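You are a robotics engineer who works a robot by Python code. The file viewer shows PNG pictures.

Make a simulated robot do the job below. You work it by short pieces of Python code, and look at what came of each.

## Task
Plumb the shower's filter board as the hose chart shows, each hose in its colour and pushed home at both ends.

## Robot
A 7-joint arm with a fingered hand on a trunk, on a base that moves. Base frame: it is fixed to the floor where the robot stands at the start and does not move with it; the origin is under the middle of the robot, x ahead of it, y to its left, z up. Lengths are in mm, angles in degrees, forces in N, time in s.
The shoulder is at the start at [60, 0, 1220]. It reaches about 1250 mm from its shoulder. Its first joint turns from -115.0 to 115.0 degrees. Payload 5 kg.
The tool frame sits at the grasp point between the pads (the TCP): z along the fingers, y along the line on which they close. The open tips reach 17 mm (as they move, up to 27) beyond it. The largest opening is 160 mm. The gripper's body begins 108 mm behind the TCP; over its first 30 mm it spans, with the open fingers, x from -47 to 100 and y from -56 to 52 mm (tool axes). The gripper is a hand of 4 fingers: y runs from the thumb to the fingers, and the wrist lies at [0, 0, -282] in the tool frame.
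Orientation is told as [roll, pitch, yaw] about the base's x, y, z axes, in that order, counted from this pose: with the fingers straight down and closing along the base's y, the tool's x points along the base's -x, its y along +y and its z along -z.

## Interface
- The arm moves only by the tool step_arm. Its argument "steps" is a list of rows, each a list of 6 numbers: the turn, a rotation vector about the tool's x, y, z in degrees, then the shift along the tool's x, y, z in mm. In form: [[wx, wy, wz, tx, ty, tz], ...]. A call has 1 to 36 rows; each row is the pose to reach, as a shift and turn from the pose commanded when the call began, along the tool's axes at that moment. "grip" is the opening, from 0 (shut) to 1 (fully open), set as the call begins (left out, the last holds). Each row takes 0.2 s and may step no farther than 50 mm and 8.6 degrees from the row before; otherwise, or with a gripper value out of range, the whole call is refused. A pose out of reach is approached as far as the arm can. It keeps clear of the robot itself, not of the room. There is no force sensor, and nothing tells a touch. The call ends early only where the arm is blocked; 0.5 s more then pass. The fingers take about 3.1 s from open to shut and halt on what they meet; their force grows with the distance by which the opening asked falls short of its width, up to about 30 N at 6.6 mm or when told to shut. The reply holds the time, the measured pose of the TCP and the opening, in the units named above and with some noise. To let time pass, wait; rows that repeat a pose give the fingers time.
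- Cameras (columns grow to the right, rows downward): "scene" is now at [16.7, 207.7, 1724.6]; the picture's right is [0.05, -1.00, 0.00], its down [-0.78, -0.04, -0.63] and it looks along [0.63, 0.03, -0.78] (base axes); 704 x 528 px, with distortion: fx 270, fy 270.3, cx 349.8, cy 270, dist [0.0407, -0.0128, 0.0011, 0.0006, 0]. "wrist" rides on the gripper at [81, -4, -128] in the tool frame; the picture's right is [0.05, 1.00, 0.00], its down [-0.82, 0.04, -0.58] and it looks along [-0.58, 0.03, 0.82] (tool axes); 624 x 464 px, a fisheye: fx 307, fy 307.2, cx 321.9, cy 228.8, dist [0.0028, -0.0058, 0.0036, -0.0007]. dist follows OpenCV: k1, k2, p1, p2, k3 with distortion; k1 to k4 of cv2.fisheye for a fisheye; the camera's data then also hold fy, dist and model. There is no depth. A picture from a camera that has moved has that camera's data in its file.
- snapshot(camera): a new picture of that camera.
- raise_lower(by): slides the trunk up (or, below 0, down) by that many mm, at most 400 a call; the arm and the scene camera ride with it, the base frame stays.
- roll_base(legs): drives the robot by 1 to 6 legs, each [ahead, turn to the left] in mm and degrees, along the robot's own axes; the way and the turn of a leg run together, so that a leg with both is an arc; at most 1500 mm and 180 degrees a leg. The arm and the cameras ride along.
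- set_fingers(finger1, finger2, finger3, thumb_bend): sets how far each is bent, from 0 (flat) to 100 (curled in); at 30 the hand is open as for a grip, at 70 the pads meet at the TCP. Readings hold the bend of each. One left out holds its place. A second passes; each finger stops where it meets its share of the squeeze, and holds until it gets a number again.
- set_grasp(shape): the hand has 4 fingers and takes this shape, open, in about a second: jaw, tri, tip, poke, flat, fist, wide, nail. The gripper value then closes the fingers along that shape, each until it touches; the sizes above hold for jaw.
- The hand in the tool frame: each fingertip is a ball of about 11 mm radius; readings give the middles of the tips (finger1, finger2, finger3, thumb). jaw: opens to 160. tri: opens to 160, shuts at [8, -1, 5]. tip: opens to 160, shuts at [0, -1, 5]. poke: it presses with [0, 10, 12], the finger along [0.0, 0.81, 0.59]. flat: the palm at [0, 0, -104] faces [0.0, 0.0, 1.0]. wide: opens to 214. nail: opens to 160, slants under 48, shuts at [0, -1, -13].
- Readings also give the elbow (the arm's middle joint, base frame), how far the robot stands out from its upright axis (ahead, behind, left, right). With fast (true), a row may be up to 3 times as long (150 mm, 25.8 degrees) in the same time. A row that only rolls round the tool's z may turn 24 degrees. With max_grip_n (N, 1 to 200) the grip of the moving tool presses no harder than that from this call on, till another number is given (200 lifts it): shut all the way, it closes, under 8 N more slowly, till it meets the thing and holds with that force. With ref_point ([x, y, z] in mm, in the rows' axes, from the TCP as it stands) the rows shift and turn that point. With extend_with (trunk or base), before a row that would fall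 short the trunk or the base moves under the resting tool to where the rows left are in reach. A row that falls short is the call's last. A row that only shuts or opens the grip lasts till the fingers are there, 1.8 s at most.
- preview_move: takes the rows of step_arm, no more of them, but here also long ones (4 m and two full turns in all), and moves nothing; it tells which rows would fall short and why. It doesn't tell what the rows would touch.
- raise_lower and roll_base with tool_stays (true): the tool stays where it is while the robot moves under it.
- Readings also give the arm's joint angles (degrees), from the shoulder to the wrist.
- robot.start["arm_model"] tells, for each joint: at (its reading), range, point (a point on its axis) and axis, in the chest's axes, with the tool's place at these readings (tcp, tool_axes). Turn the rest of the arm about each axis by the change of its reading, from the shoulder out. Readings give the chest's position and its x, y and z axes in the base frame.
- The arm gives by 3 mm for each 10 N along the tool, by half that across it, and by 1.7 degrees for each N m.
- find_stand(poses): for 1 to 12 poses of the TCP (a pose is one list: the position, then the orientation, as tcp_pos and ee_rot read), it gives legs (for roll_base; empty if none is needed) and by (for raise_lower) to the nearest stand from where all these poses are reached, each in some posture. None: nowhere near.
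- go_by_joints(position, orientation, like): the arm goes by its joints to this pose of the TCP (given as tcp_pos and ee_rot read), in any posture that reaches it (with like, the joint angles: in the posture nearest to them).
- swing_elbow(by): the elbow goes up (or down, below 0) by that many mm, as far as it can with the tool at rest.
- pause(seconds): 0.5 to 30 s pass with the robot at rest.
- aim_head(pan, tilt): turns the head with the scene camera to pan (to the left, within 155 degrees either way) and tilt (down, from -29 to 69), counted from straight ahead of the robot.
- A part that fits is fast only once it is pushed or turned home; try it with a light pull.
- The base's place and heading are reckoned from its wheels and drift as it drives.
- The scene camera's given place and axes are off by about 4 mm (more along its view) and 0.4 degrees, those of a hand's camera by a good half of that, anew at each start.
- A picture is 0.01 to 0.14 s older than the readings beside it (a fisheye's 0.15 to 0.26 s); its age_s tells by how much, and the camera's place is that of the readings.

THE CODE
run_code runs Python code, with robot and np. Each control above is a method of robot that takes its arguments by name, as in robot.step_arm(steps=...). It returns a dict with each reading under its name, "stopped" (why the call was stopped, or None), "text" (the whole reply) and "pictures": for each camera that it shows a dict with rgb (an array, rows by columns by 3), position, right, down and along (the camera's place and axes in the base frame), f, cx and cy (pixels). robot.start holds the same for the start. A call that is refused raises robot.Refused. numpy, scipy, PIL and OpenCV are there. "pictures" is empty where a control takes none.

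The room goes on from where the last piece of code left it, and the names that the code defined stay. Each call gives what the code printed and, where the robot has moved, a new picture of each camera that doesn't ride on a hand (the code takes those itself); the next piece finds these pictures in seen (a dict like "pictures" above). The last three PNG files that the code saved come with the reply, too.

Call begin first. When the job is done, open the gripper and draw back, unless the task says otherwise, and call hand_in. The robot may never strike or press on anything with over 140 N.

Request:
begin()

```text
The code runs in /workdir/runs/start0.
clock: 0.0
tcp_pos: [422.2, 479.9, 1473.9]
ee_rot: [-0.1, 0.0, 0.0]
opening: 159.9
shape: jaw
bend: [30.0, 30.0, 30.0, 30.0]
fingertips: [[29.7, 90.2, 7.1], [-0.4, 90.1, 7.4], [-29.9, 89.9, 7.4], [0.4, -91.8, 4.1]]
joint angles: [-23.0, 13.7, 38.5, 77.2, -8.5, 91.9, -29.6]
elbow: [189.6, 84.0, 1696.0]
trunk travel left (down, up): [-575.0, 415.0]
robot x, y, heading: [-2.2, 2.0, -0.0]
stands out: [476.0, 310.0, 583.0, 350.0]
chest position: [-0.1, 0.7, 1219.8]
chest axes: [[1.0, 0.0, 0.0], [0.0, 1.0, -0.0002], [0.0, 0.0002, 1.0]]
head pan, tilt: [3.1, 51.1]
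at 0 s; pictures: scene
```

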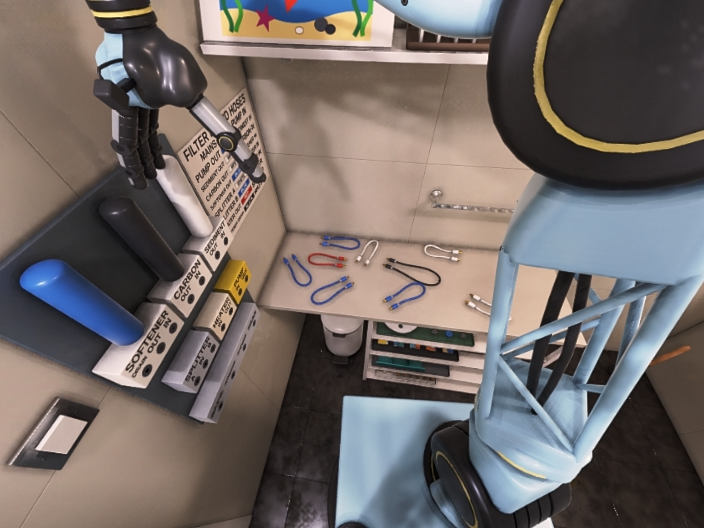

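```python
import pprint
from PIL import Image
for k,v in robot.start.items():
    if k!='pictures': print(k, ':', v)
for k,v in robot.start['pictures'].items():
    print(k,{a:b for a,b in v.items() if a!='rgb'})
r=robot.snapshot(camera='wrist')
print(r['text'])
p=r['pictures']['wrist']
print({a:b for a,b in p.items() if a!='rgb'})
Image.fromarray(p['rgb']).save('w.png')
Image.fromarray(robot.start['pictures']['scene']['rgb']).resize((1408,1056),Image.LANCZOS).save('s.png')
```

```text
stopped : None
text : clock: 0.0
tcp_pos: [422.2, 479.9, 1473.9]
ee_rot: [-0.1, 0.0, 0.0]
opening: 159.9
shape: jaw
bend: [30.0, 30.0, 30.0, 30.0]
fingertips: [[29.7, 90.2, 7.1], [-0.4, 90.1, 7.4], [-29.9, 89.9, 7.4], [0.4, -91.8, 4.1]]
joint angles: [-23.0, 13.7, 38.5, 77.2, -8.5, 91.9, -29.6]
elbow: [189.6, 84.0, 1696.0]
trunk travel left (down, up): [-575.0, 415.0]
robot x, y, heading: [-2.2, 2.0, -0.0]
stands out: [476.0, 310.0, 583.0, 350.0]
chest position: [-0.1, 0.7, 1219.8]
chest axes: [[1.0, 0.0, 0.0], [0.0, 1.0, -0.0002], [0.0, 0.0002, 1.0]]
head pan, tilt: [3.1, 51.1]
clock : 0.0
tcp_pos : [422.2, 479.9, 1473.9]
ee_rot : [-0.1, 0.0, 0.0]
opening : 159.9
shape : jaw
bend : [30.0, 30.0, 30.0, 30.0]
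fingertips : [[29.7, 90.2, 7.1], [-0.4, 90.1, 7.4], [-29.9, 89.9, 7.4], [0.4, -91.8, 4.1]]
joint angles : [-23.0, 13.7, 38.5, 77.2, -8.5, 91.9, -29.6]
elbow : [189.6, 84.0, 1696.0]
trunk travel left (down, up) : [-575.0, 415.0]
robot x, y, heading : [-2.2, 2.0, -0.0]
stands out : [476.0, 310.0, 583.0, 350.0]
chest position : [-0.1, 0.7, 1219.8]
chest axes : [[1.0, 0.0, 0.0], [0.0, 1.0, -0.0002], [0.0, 0.0002, 1.0]]
head pan, tilt : [3.1, 51.1]
arm_model : {'at': [-22.97, 13.71, 38.54, 77.23, -8.51, 91.92, -29.56], 'range': [[-112.0, 112.0], [-18.0, 155.0], [-147.0, 147.0], [2.0, 147.0], [-164.0, 164.0], [-115.0, 115.0], [-172.0, 172.0]], 'point': [[60.0, -0.2, -99.9], [60.0, -0.3, 0.1], [92.6, 13.6, 145.6], [188.6, 83.4, 477.1], [266.2, 207.1, 524.8], [420.8, 479.4, 535.6], [420.8, 479.5, 465.6]], 'axis': [[0.0, 0.0002, -1.0], [-0.3903, 0.9207, 0.0002], [0.2181, 0.0923, 0.9715], [-0.8626, 0.4839, 0.1477], [0.4935, 0.8691, 0.0342], [-0.8696, 0.4938, -0.0002], [0.0005, 0.0006, -1.0]], 'slides': [False, False, False, False, False, False, False], 'tcp': [420.9, 479.6, 253.8], 'tool_axes': [[-1.0, 0.0004, -0.0005], [0.0004, 1.0, 0.0006], [0.0005, 0.0006, -1.0]]}
scene {'position': array([  16.7,  207.7, 1724.6]), 'right': array([ 5.320e-02, -9.986e-01,  2.000e-04]), 'down': array([-0.7774, -0.0416, -0.6276]), 'along': array([ 0.6267,  0.0332, -0.7785]), 'f': 270.0, 'cx': 349.8, 'cy': 270.0, 'fy': 270.3, 'dist': array([ 0.0407, -0.0128,  0.0011,  0.0006,  0.    ]), 'model': 'radial', 'age_s': 0.023}
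wrist {'position': array([ 340.2,  475.3, 1601.4]), 'right': array([-5.020e-02,  9.988e-01,  6.000e-04]), 'down': array([0.8157, 0.0408, 0.577 ]), 'along': array([ 0.5764,  0.0295, -0.8167]), 'f': 307.0, 'cx': 321.9, 'cy': 228.8, 'fy': 307.2, 'dist': array([ 0.0028, -0.0058,  0.0036, -0.0007]), 'model': 'fisheye', 'age_s': 0.226}
taken
{'position': array([ 340.2,  475.3, 1601.4]), 'right': array([-5.020e-02,  9.988e-01,  6.000e-04]), 'down': array([0.8157, 0.0408, 0.577 ]), 'along': array([ 0.5764,  0.0295, -0.8167]), 'f': 307.0, 'cx': 321.9, 'cy': 228.8, 'fy': 307.2, 'dist': array([ 0.0028, -0.0058,  0.0036, -0.0007]), 'model': 'fisheye', 'age_s': 0.226}
at 0 s; pictures: w.png, s.png
```

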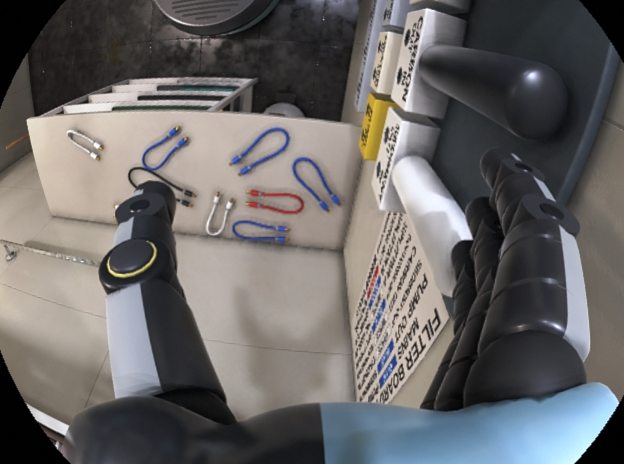

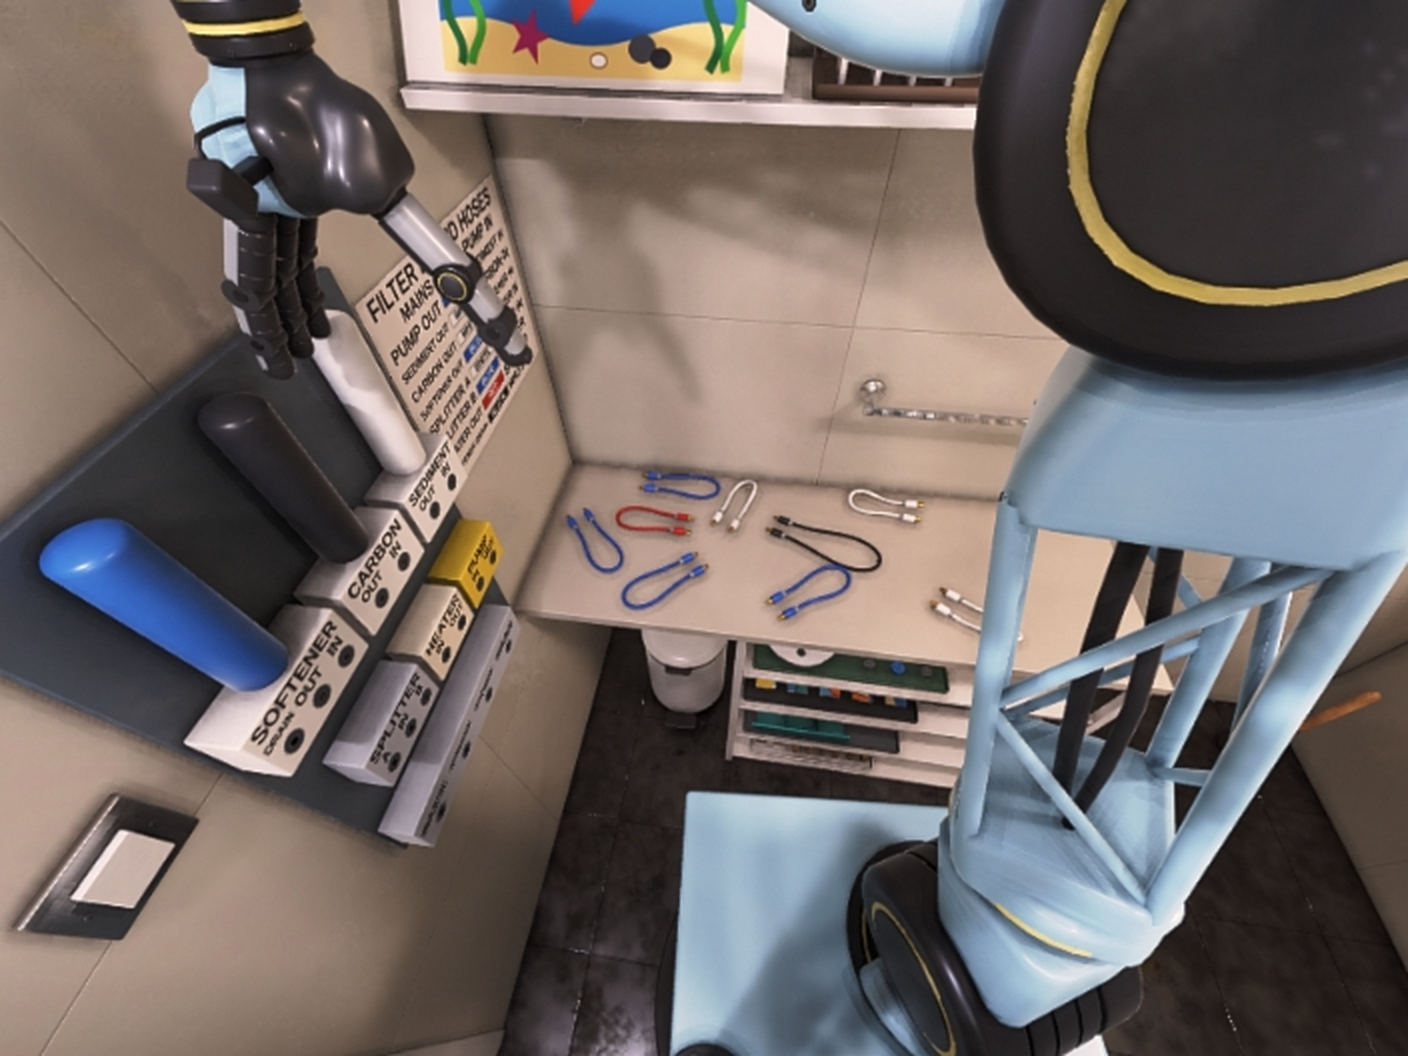

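```python
lib = r'''
import numpy as np, cv2, pickle, time
from PIL import Image, ImageDraw
from scipy.spatial.transform import Rotation as Rot, Slerp
np.set_printoptions(precision=2, suppress=True, linewidth=160)
R0=np.diag([-1.,1,-1])
def rpy2R(r): return Rot.from_euler('xyz',r,degrees=True).as_matrix()@R0
def R2rpy(R): return Rot.from_matrix(R@R0.T).as_euler('xyz',degrees=True)
def unit(v): v=np.array(v,float); return v/np.linalg.norm(v)
def camR(p):
    M=np.array([p['right'],p['down'],p['along']],float).T
    u,s,vt=np.linalg.svd(M); return u@vt
def KK(p): return np.array([[p['f'],0,p['cx']],[0,p['fy'],p['cy']],[0,0,1.]])
def ray(p,uv):
    uv=np.array(uv,float).reshape(-1,1,2)
    if p['model']=='fisheye':
        n=cv2.fisheye.undistortPoints(uv,KK(p),np.array(p['dist'],float)).reshape(-1,2)
    else:
        n=cv2.undistortPointsIter(uv,KK(p),np.array(p['dist'],float),None,None,(3,50,1e-9)).reshape(-1,2)
    d=np.c_[n,np.ones(len(n))]; d/=np.linalg.norm(d,axis=1)[:,None]
    d=d@camR(p).T
    return d[0] if len(d)==1 else d
def proj(p,X):
    X=np.array(X,float); sh=X.shape[:-1]
    c=(X.reshape(-1,3)-p['position'])@camR(p)
    if p['model']=='fisheye':
        r=np.hypot(c[:,0],c[:,1])+1e-12; th=np.arctan2(r,c[:,2]); k=p['dist']
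        td=th*(1+k[0]*th**2+k[1]*th**4+k[2]*th**6+k[3]*th**8)
        x=c[:,0]/r*td; y=c[:,1]/r*td
    else:
        z=np.maximum(c[:,2],1e-3); a=c[:,0]/z; b=c[:,1]/z; k1,k2,p1,p2,k3=p['dist']; r2=a*a+b*b
        bad=r2>3.5
        f=1+k1*r2+k2*r2**2+k3*r2**3
        x=a*f+2*p1*a*b+p2*(r2+2*a*a); y=b*f+p1*(r2+2*b*b)+2*p2*a*b
        x[bad]=1e3;y[bad]=1e3
    return np.c_[x*p['f']+p['cx'],y*p['fy']+p['cy']].reshape(sh+(2,))
def hit(p,uv,n,d):
    r=ray(p,uv); n=np.array(n,float); o=np.array(p['position'],float)
    t=(d-o@n)/(r@n)
    return o+r*(t[...,None] if np.ndim(t) else t)
def tri(obs):
    A=np.zeros((3,3));b=np.zeros(3)
    for p,uv in obs:
        r=ray(p,uv);M=np.eye(3)-np.outer(r,r);A+=M;b+=M@p['position']
    X=np.linalg.solve(A,b)
    return X,np.array([np.linalg.norm(proj(p,X)-uv) for p,uv in obs])
def save(img,name,s=1,box=None,grid=0):
    im=Image.fromarray(np.ascontiguousarray(img))
    x0=y0=0
    if box: im=im.crop(box); x0,y0=box[:2]
    if s!=1: im=im.resize((int(im.width*s),int(im.height*s)),Image.BICUBIC)
    if grid:
        d=ImageDraw.Draw(im)
        for x in range(-(-x0//grid)*grid,x0+int(im.width/s),grid):
            X=(x-x0+.5)*s; d.line([X,0,X,8],fill=(0,255,0)); d.text((X+2,8),str(x),fill=(0,255,0))
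        for y in range(-(-y0//grid)*grid,y0+int(im.height/s),grid):
            Y=(y-y0+.5)*s; d.line([0,Y,8,Y],fill=(0,255,0)); d.text((10,Y-5),str(y),fill=(0,255,0))
    im.save(name)
def rectify(p,o,ex,ey,W,H,res):
    """o = top-left corner; ex right, ey down; res mm/px"""
    i,j=np.meshgrid(np.arange(W),np.arange(H))
    X=np.array(o,float)+i[...,None]*res*np.array(ex,float)+j[...,None]*res*np.array(ey,float)
    uv=proj(p,X).astype(np.float32)
    return cv2.remap(p['rgb'],uv[...,0],uv[...,1],cv2.INTER_CUBIC)
'''
open('lib.py','w').write(lib); exec(lib)
P={}
for pan,tilt in [(75,40),(45,30),(-60,45),(140,45)]:
    r=robot.aim_head(pan=pan,tilt=tilt)
    print(r['pictures'].keys())
    P[(pan,tilt)]=r['pictures'].get('scene') or robot.snapshot(camera='scene')['pictures']['scene']
save(P[(75,40)]['rgb'],'a.png',2)
save(P[(45,30)]['rgb'],'b.png',2)
save(np.hstack([P[(-60,45)]['rgb'],P[(140,45)]['rgb']]),'c.png',1)
print(r['text'])
```

```text
dict_keys([])
dict_keys([])
dict_keys([])
dict_keys([])
clock: 8.7
tcp_pos: [422.3, 479.9, 1473.9]
ee_rot: [-0.1, 0.0, 0.0]
opening: 159.9
shape: jaw
bend: [30.0, 30.0, 30.0, 30.0]
fingertips: [[29.7, 90.2, 7.1], [-0.4, 90.1, 7.4], [-29.9, 89.9, 7.4], [0.4, -91.8, 4.1]]
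joint angles: [-23.0, 13.7, 38.5, 77.2, -8.5, 91.9, -29.6]
elbow: [189.6, 84.0, 1696.0]
trunk travel left (down, up): [-575.0, 415.0]
robot x, y, heading: [-2.2, 2.0, -0.0]
stands out: [476.0, 310.0, 583.0, 350.0]
chest position: [0.0, 0.7, 1219.8]
chest axes: [[1.0, 0.0, 0.0], [0.0, 1.0, -0.0002], [0.0, 0.0002, 1.0]]
head pan, tilt: [140.0, 45.0]
at 9 s; pictures: scene, a.png, b.png, c.png
```

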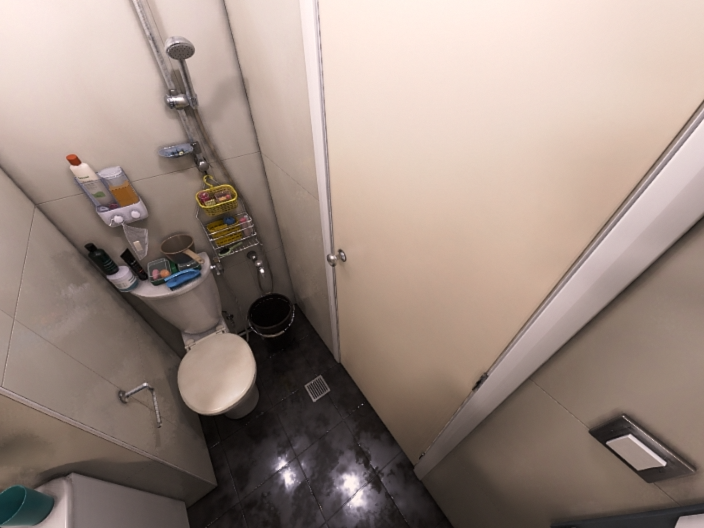

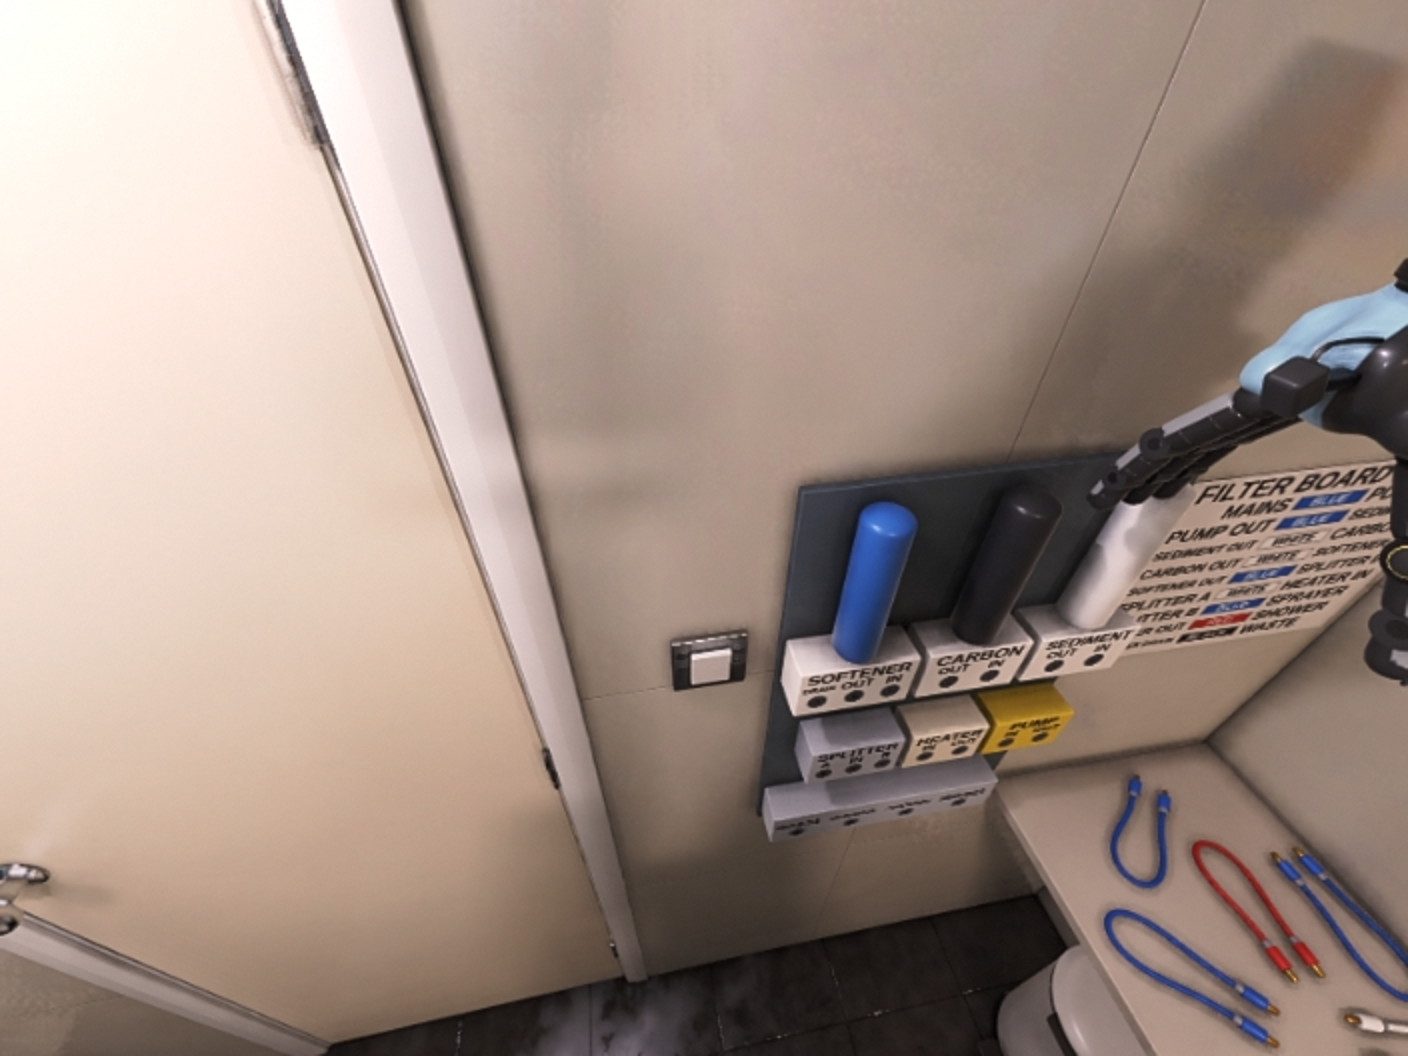

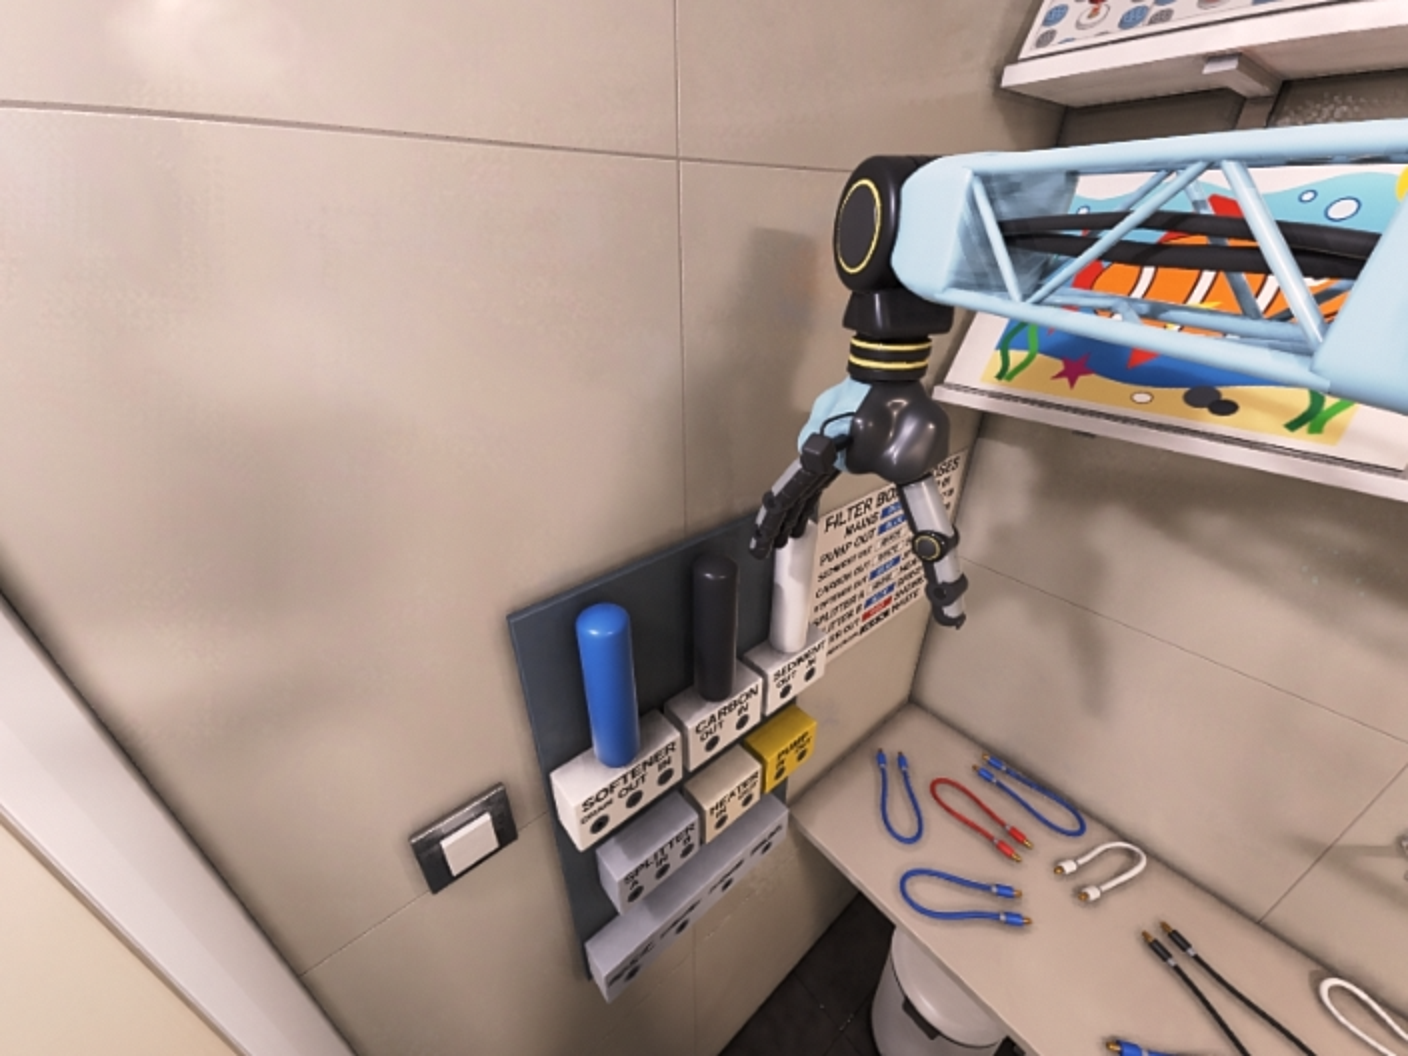

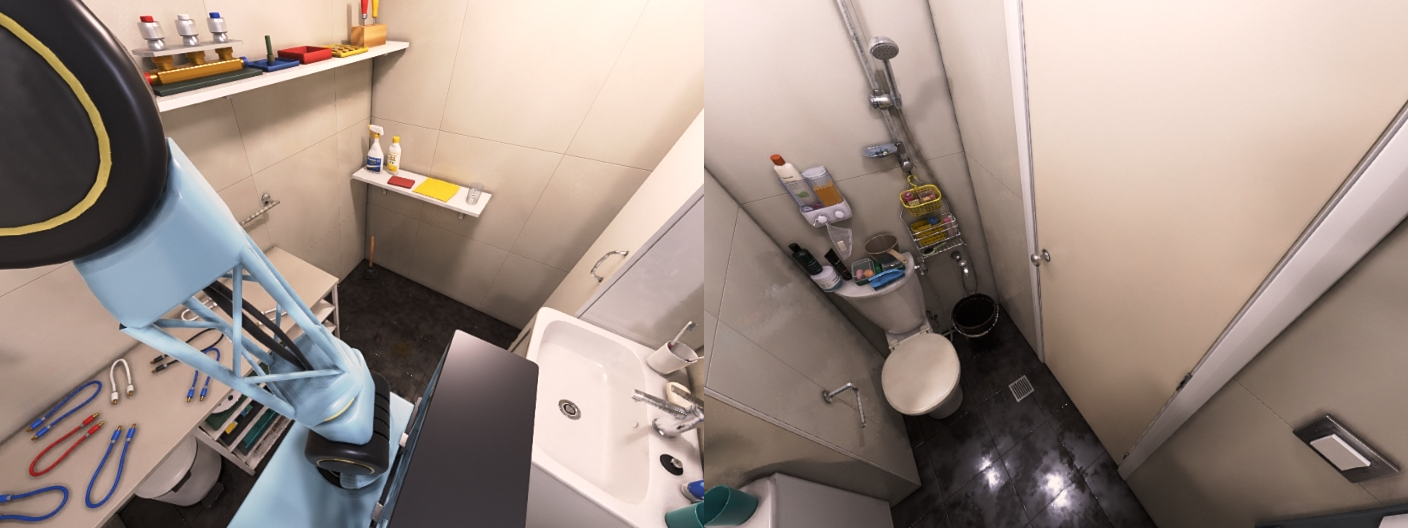

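```python
S0=robot.start['pictures']['scene']; W0=p
save(W0['rgb'],'a.png',4,(180,0,500,270),20)
save(S0['rgb'],'b.png',4,(150,180,490,440),20)
for k in P: print(k,P[k]['position'])
```

```text
(75, 40) [ -37.7  286.7 1740.5]
(45, 30) [   4.8  268.5 1756.1]
(-60, 45) [ -18.9  132.4 1732.9]
(140, 45) [-122.8  256.5 1733. ]
at 9 s; pictures: a.png, b.png
```

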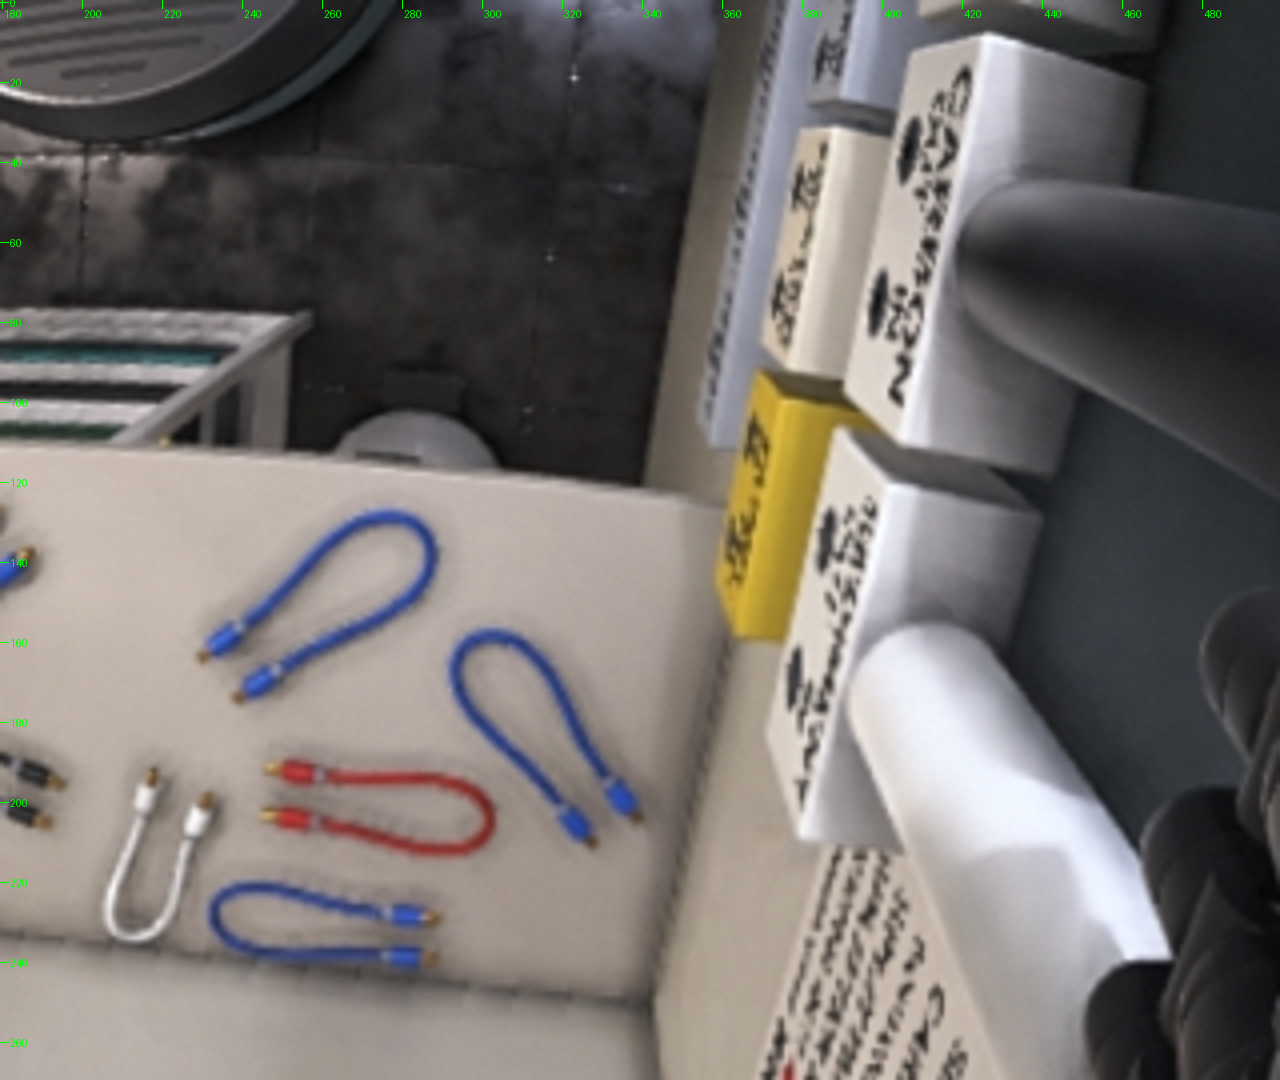

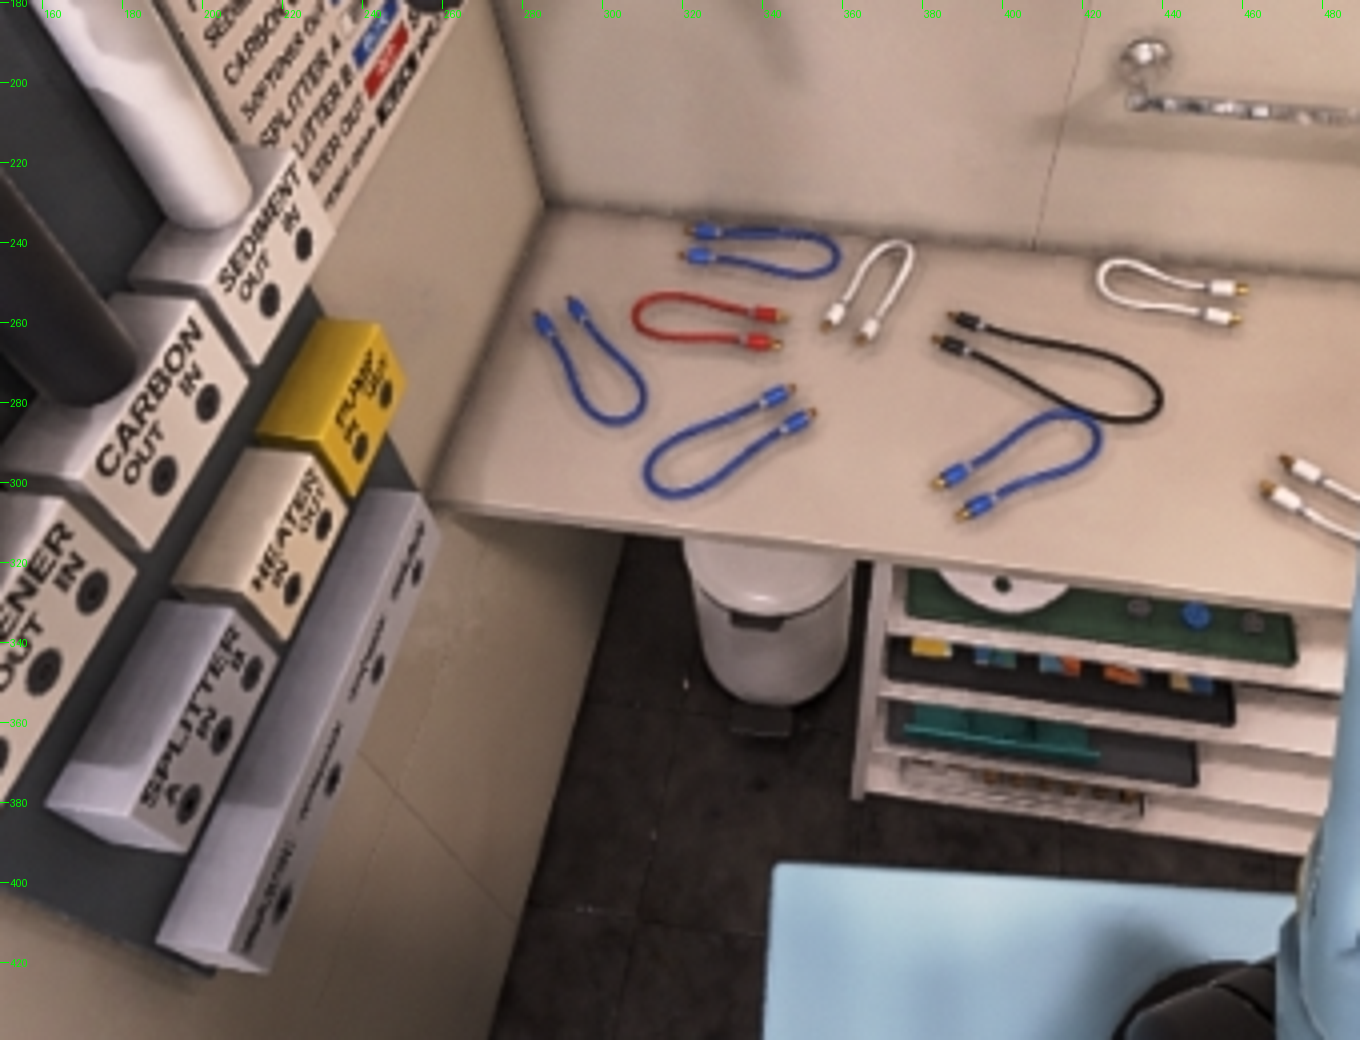

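```python
def ww(x,y): return (180+x/4-.5,y/4-.5)
def ss(x,y): return (150+x/4-.5,180+y/4-.5)
pairs={'red1':((296,771),(760,342)),'red2':((294,818),(768,315)),'bl1':((224,638),(798,422)),'bl2':((258,683),(777,396)),
'bl3':((575,824),(578,311)),'wh':((146,795),(869,327)),'corner':((655,1000),(547,205)),
'carbOUT':((908,152),(163,477)),'carbIN':((879,306),(208,402)),'sedOUT':((827,541),(269,300)),'sedIN':((794,680),(303,245)),
'carbTopL':((985,35),(70,478)),'carbBack':((1145,90),(0,470))}
for k,(a,b) in pairs.items():
    print(k,*tri([(W0,ww(*a)),(S0,ss(*b))]))
```

```text
red1 [776.09 294.05 811.92] [0.36 0.24]
red2 [819.74 288.58 807.41] [0.41 0.28]
bl1 [671.13 246.73 810.08] [0.57 0.39]
bl2 [705.25 270.15 809.63] [0.15 0.1 ]
bl3 [814.87 503.36 807.66] [0.18 0.12]
wh [796.7  175.24 819.38] [0.67 0.46]
corner [993.88 578.79 796.41] [1.06 0.73]
carbOUT [ 326.52  576.49 1215.86] [0.04 0.03]
carbIN [ 377.24  572.25 1216.92] [0.42 0.27]
sedOUT [ 456.67  565.34 1217.76] [0.28 0.16]
sedIN [ 508.21  561.93 1215.42] [0.24 0.13]
carbTopL [ 291.46  580.86 1269.66] [1.01 0.69]
carbBack [ 297.66  627.39 1262.76] [2.38 1.77]
at 9 s; pictures: none, as the robot has not moved
```

```python
lib2 = r'''
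ST={'r':None}
def upd(r):
    if 'tcp_pos' in r: ST['r']=r
    return r
def cur():
    r=ST['r']; return np.array(r['tcp_pos'],float), rpy2R(r['ee_rot'])
def brief(r=None):
    r=r or ST['r']
    print('t',r['clock'],'pos',np.array(r['tcp_pos']),'rot',np.array(r['ee_rot']),'open',r['opening'],'q',np.array(r['joint angles']),'elbow',np.array(r['elbow']),'chestz',r['chest position'][2],'stop',r['stopped'])
def rows_for(way,p0,Rc,step=30,ang=6):
    rows=[];pa,Ra=p0,Rc
    for pb,Rb in way:
        pb=np.array(pb,float)
        rv=Rot.from_matrix(Ra.T@Rb).as_rotvec()
        n=max(1,int(np.ceil(max(np.linalg.norm(pb-pa)/step,np.degrees(np.linalg.norm(rv))/ang)-1e-6)))
        for i in range(1,n+1):
            s=i/n; rows.append((pa+(pb-pa)*s,Ra@Rot.from_rotvec(rv*s).as_matrix()))
        pa,Ra=pb,Rb
    return rows
def rel(rows,p0,Rc):
    return [[float(x) for x in np.r_[Rot.from_matrix(Rc.T@R).as_rotvec(degrees=True),Rc.T@(p-p0)]] for p,R in rows]
def snap(c='wrist'):
    return robot.snapshot(camera=c)['pictures'][c]
def path(way,step=30,ang=6,quiet=False,**kw):
    p0,Rc=cur()
    rows=rows_for(way,p0,Rc,step,ang)
    while rows:
        n=0
        while n<min(36,len(rows)) and Rot.from_matrix(Rc.T@rows[n][1]).magnitude()<2.9: n+=1
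        ch,rows=rows[:n],rows[n:]
        r=upd(robot.step_arm(steps=rel(ch,p0,Rc),**kw))
        p,R=cur()
        e=np.linalg.norm(p-ch[-1][0]); ea=np.degrees(Rot.from_matrix(R.T@ch[-1][1]).magnitude())
        if r['stopped'] or e>8 or ea>4:
            print('!! short',r['stopped'],round(e,1),round(ea,1)); print(r['text'][:400]); brief(); return False
        p0,Rc=ch[-1]
    if not quiet: brief()
    return True
def move(p=None,R=None,**kw):
    p0,Rc=cur()
    return path([(p0 if p is None else p,Rc if R is None else R)],**kw)
def preview(way):
    p0,Rc=cur()
    rows=rows_for(way,p0,Rc,200,40)
    return robot.preview_move(steps=rel(rows,p0,Rc))['text']
def Rzx(z,x):
    z=unit(z); x=np.array(x,float); x=unit(x-z*(x@z)); return np.array([x,np.cross(z,x),z]).T
AM=robot.start['arm_model']
def fk(q):
    T=np.eye(4); pts=[];axs=[]
    for i in range(7):
        a=np.array(AM['axis'][i]);a=a/np.linalg.norm(a);c=np.array(AM['point'][i])
        pts.append(T[:3,:3]@c+T[:3,3]);axs.append(T[:3,:3]@a)
        Ri=Rot.from_rotvec(a*np.radians(q[i]-AM['at'][i])).as_matrix()
        Ti=np.eye(4);Ti[:3,:3]=Ri;Ti[:3,3]=c-Ri@c;T=T@Ti
    return T[:3,:3]@np.array(AM['tcp'])+T[:3,3], T[:3,:3]@np.array(AM['tool_axes']).T, np.array(pts),np.array(axs)
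UP=np.array([0,0,1.])
'''
open('lib2.py','w').write(lib2); exec(lib2)
upd(r)
a=np.radians(-4.6); U=np.array([np.cos(a),np.sin(a),0]); N=np.array([-np.sin(a),np.cos(a),0])
r=upd(robot.aim_head(pan=50,tilt=45))
move([400,330,1450])
print(fk([0]*7))
for nm,R in [('camtop z=N',Rzx(N,UP)),('cam below 35',Rzx(.82*N-.58*UP,-UP)),('cam top up35',Rzx(.82*N+.58*UP,UP))]:
    print(nm,preview([(np.array([380,430,1200.]),R)]))
```

```text
t 12.4 pos [ 397.8  328.7 1450.7] rot [ 0.2 -0.1 -0.1] open 159.9 q [-10.7  -4.8  31.   98.1   2.6  85.8 -48.6] elbow [  49.5   21.  1718.7] chestz 1219.8 stop None
(array([  59.7 ,   -0.48, 1241.85]), array([[ 0., -1., -0.],
       [ 1.,  0., -0.],
       [ 0., -0.,  1.]]), array([[  60.  ,   -0.2 ,  -99.9 ],
       [  59.97,   -0.29,    0.1 ],
       [  59.93,   -0.22,  149.85],
       [ 103.08,   -0.36,  499.31],
       [  59.9 ,   -0.42,  646.73],
       [  59.77,   -0.49,  960.05],
       [  59.72,   -0.44, 1030.05]]), array([[ 0.,  0., -1.],
       [-0.,  1.,  0.],
       [-0., -0.,  1.],
       [-0.,  1.,  0.],
       [-0., -0.,  1.],
       [-0.,  1.,  0.],
       [-0., -0.,  1.]]))
camtop z=N would fall short: row 4 (row 4: joint 4 at its end (1 is at the shoulder); short by 21.0 mm and 10.0 degrees; the last pose is in reach with the trunk moved by -150.0 mm; with extend_with the robot looks for a place from which the rows are in reach)
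fingertips at the last pose, as now bent (base frame): [[471.0, 430.0, 1228.0], [471.0, 429.0, 1198.0], [471.0, 429.0, 1168.0], [289.0, 442.0, 1198.0]]
cam below 35 would fall short: row 3 (row 3: joint 1, 2, 7 at its end (1 is at the shoulder); short by 42.0 mm and 15.0 degrees; another posture of the arm reaches the last pose; with extend_with the robot looks for a place from which the rows are in reach)
fingertips at the last pose, as now bent (base frame): [[290.0, 425.0, 1171.0], [291.0, 443.0, 1195.0], [292.0, 460.0, 1219.0], [472.0, 427.0, 1196.0]]
cam top up35 every row is in reach
fingertips at the last pose, as now bent (base frame): [[469.0, 411.0, 1226.0], [471.0, 428.0, 1202.0], [472.0, 446.0, 1177.0], [289.0, 441.0, 1201.0]]
at 12 s; pictures: scene
```

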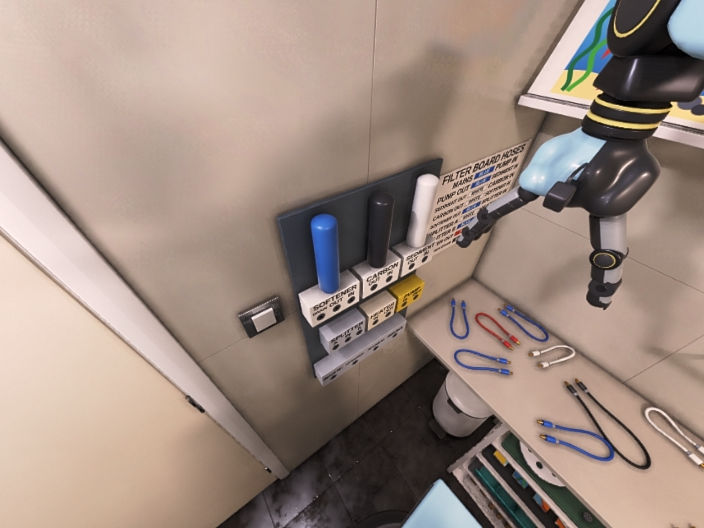

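```python
r=upd(robot.aim_head(pan=18,tilt=30))
ims=[];ims2=[]
for sh in ['tri','tip','nail','jaw']:
    r=upd(robot.set_grasp(shape=sh)); print(sh,'open',r['bend'],r['fingertips'])
    for g in [0.25,0.1]:
        r=upd(robot.step_arm(steps=[[0]*6],grip=g)); print(' ',g,r['opening'],r['bend'],r['fingertips'])
    w=snap('wrist'); s=snap('scene')
    ims.append(w['rgb']); ims2.append(s['rgb'][60:400,200:500])
save(np.vstack([np.hstack(ims[:2]),np.hstack(ims[2:])]),'a.png')
save(np.hstack(ims2),'b.png',1.5)
print(r['text'])
```

```text
tri open [30.0, 30.0, 4.0, 28.0] [[29.8, 89.5, 6.0], [-0.1, 89.7, 5.6], [-30.8, 121.9, -11.5], [0.0, -93.5, 3.7]]
  0.25 40.8 [60.0, 60.0, 0.0, 60.0] [[29.2, 29.4, 6.0], [0.5, 30.5, 6.2], [-29.8, 126.1, -15.1], [0.4, -32.9, 3.5]]
  0.1 14.1 [68.0, 68.0, 5.0, 66.0] [[30.3, 15.0, 5.4], [0.4, 14.6, 4.8], [-30.3, 118.4, -9.6], [0.0, -17.8, 2.4]]
tip open [6.0, 30.0, 4.0, 31.0] [[30.4, 119.9, -9.2], [0.4, 89.3, 8.2], [-29.8, 120.3, -10.9], [0.0, -88.9, 5.3]]
  0.25 38.0 [6.0, 62.0, 4.0, 60.0] [[29.8, 118.6, -8.5], [-0.5, 25.9, 5.1], [-29.8, 120.3, -10.9], [0.3, -30.2, 2.4]]
  0.1 14.0 [3.0, 70.0, 3.0, 66.0] [[30.0, 123.3, -13.8], [0.5, 11.4, 3.4], [-30.6, 122.0, -13.1], [0.2, -17.9, 2.8]]
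nail open [1.0, 31.0, 2.0, 32.0] [[30.5, 125.0, -15.1], [-0.6, 88.9, 6.7], [-29.6, 123.2, -12.8], [0.0, -88.4, 6.7]]
  0.25 36.7 [2.0, 68.0, 2.0, 50.0] [[30.4, 123.7, -13.6], [0.4, 24.9, -13.3], [-30.1, 122.6, -14.7], [0.5, -33.3, -14.3]]
  0.1 14.3 [4.0, 72.0, 3.0, 57.0] [[30.5, 120.4, -11.0], [0.7, 17.4, -11.9], [-29.9, 121.3, -12.1], [-0.3, -20.8, -14.7]]
jaw open [28.0, 31.0, 27.0, 32.0] [[29.8, 92.1, 6.3], [-0.3, 89.3, 7.1], [-30.2, 89.7, 7.2], [0.8, -89.4, 6.1]]
  0.25 40.8 [60.0, 60.0, 60.0, 60.0] [[29.7, 30.3, 5.6], [0.2, 29.7, 6.2], [-30.9, 30.0, 6.5], [-0.1, -32.0, 4.0]]
  0.1 16.3 [66.0, 66.0, 66.0, 66.0] [[30.0, 19.1, 5.7], [0.4, 18.9, 5.8], [-30.5, 18.3, 6.5], [0.1, -19.6, 4.3]]
clock: 35.4
tcp_pos: [397.8, 329.1, 1450.8]
ee_rot: [0.0, 0.1, 0.0]
opening: 16.3
shape: jaw
bend: [66.0, 66.0, 66.0, 66.0]
fingertips: [[30.0, 19.1, 5.7], [0.4, 18.9, 5.8], [-30.5, 18.3, 6.5], [0.1, -19.6, 4.3]]
joint angles: [-10.8, -4.6, 31.1, 97.9, 2.4, 86.0, -48.4]
elbow: [52.5, 21.6, 1720.9]
joints allow a turn about the tool's z of: [220.0, -120.0]
trunk travel left (down, up): [-575.0, 415.0]
robot x, y, heading: [-2.2, 2.0, -0.0]
stands out: [453.0, 310.0, 400.0, 350.0]
chest position: [-0.1, 0.6, 1219.8]
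chest axes: [[1.0, 0.0, 0.0], [0.0, 1.0, -0.0002], [0.0, 0.0002, 1.0]]
head pan, tilt: [18.1, 29.9]
at 35 s; pictures: scene, a.png, b.png
```

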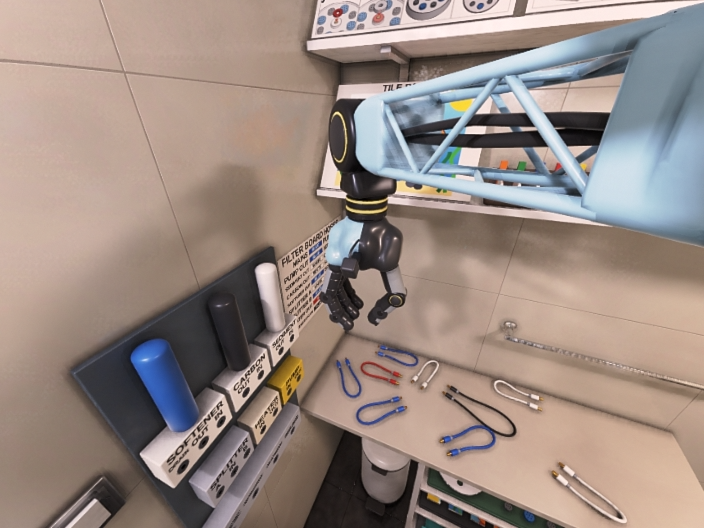

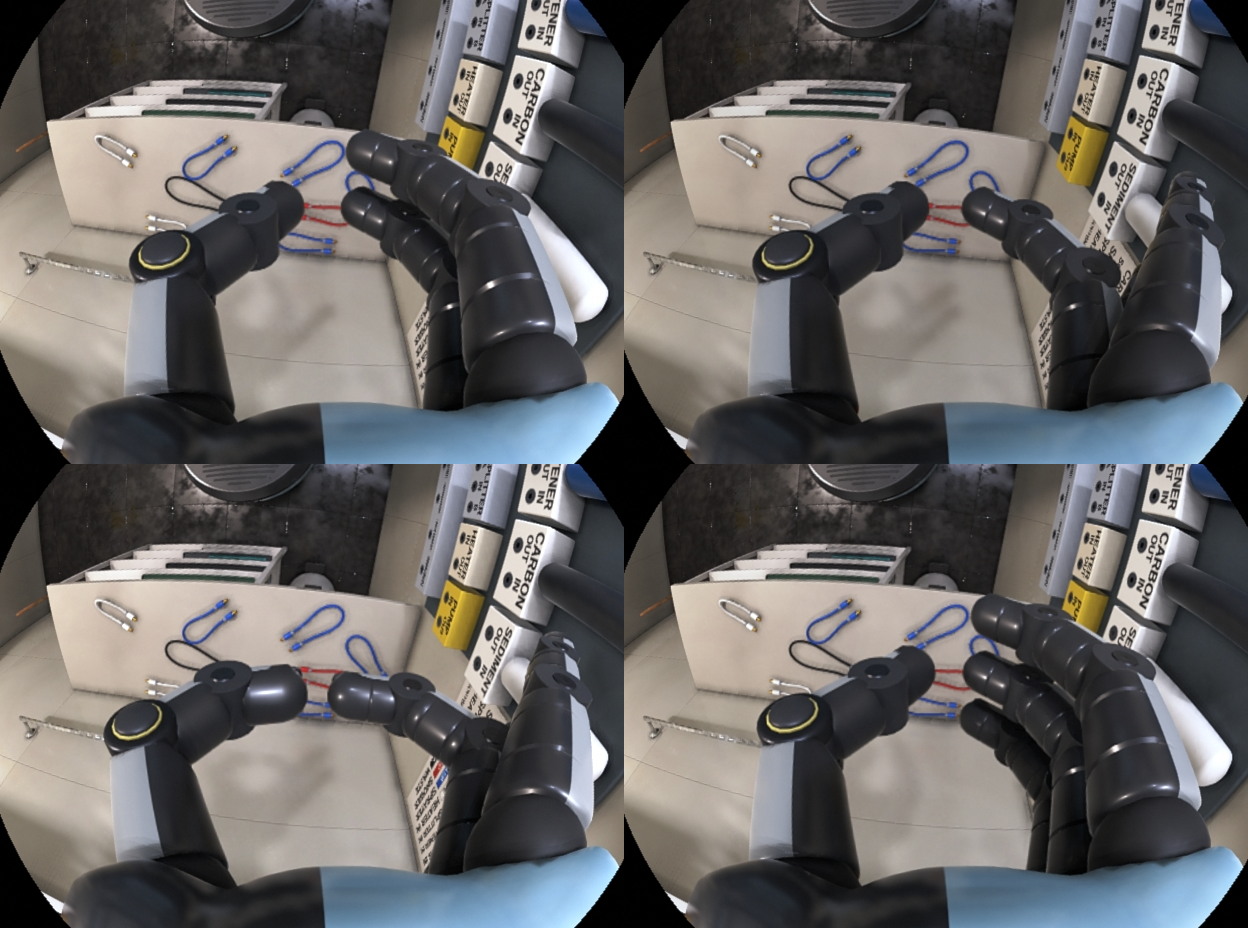

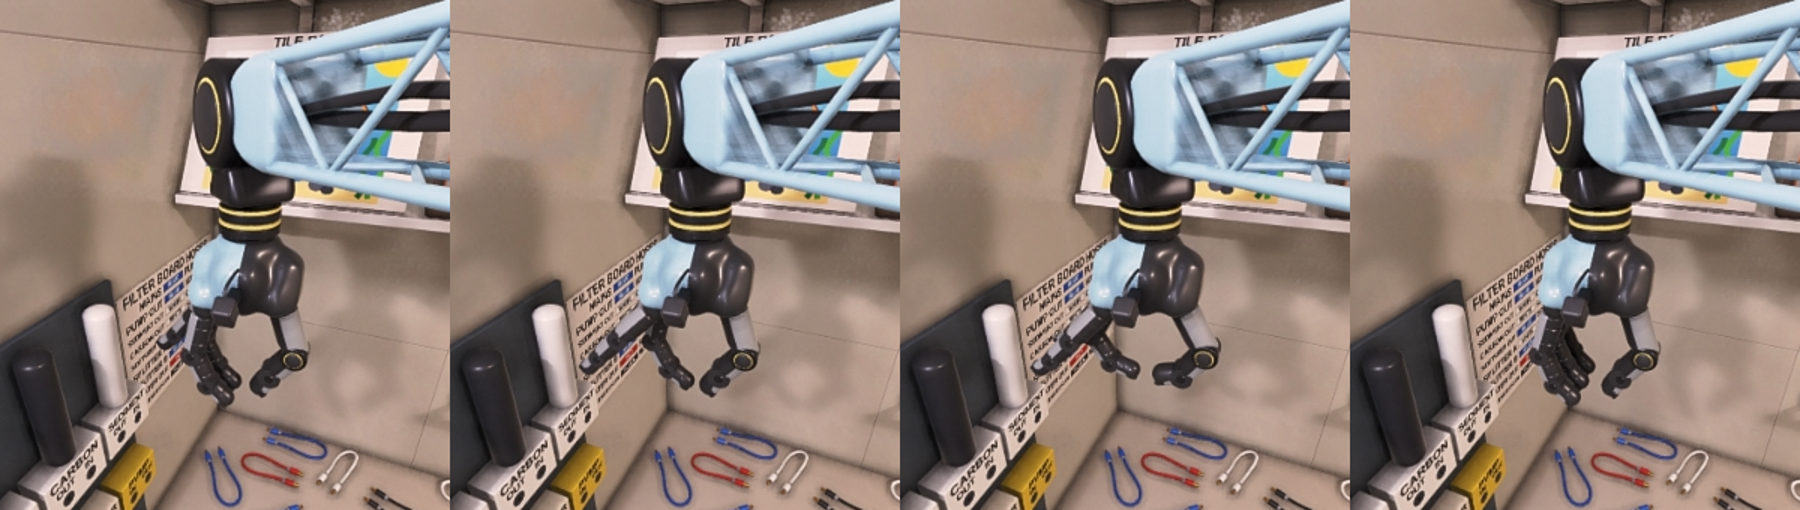

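```python
Q={}
for pan,tilt in [(-60,55),(-110,55),(-150,55),(155,60),(90,65),(0,60)]:
    upd(robot.aim_head(pan=pan,tilt=tilt)); Q[pan]=snap('scene')
save(np.vstack([np.hstack([Q[-60]['rgb'],Q[-110]['rgb']]),np.hstack([Q[-150]['rgb'],Q[155]['rgb']])]),'a.png')
# floor maps
ims=[]
for k in [-60,-110,155,90]:
    im=rectify(Q[k],[1200,1000,0],[0,-1,0],[-1,0,0],600,600,4)
    for g in range(-1000,1300,500):
        cv2.line(im,(0,(1200-g)//4),(600,(1200-g)//4),(0,255,0),1); cv2.line(im,((1000-g)//4,0),((1000-g)//4,600),(0,255,0),1)
    cv2.circle(im,(250,300),350//4,(255,0,0),1)
    ims.append(im)
save(np.vstack([np.hstack(ims[:2]),np.hstack(ims[2:])]),'b.png')
```

```text
at 49 s; pictures: scene, a.png, b.png
```

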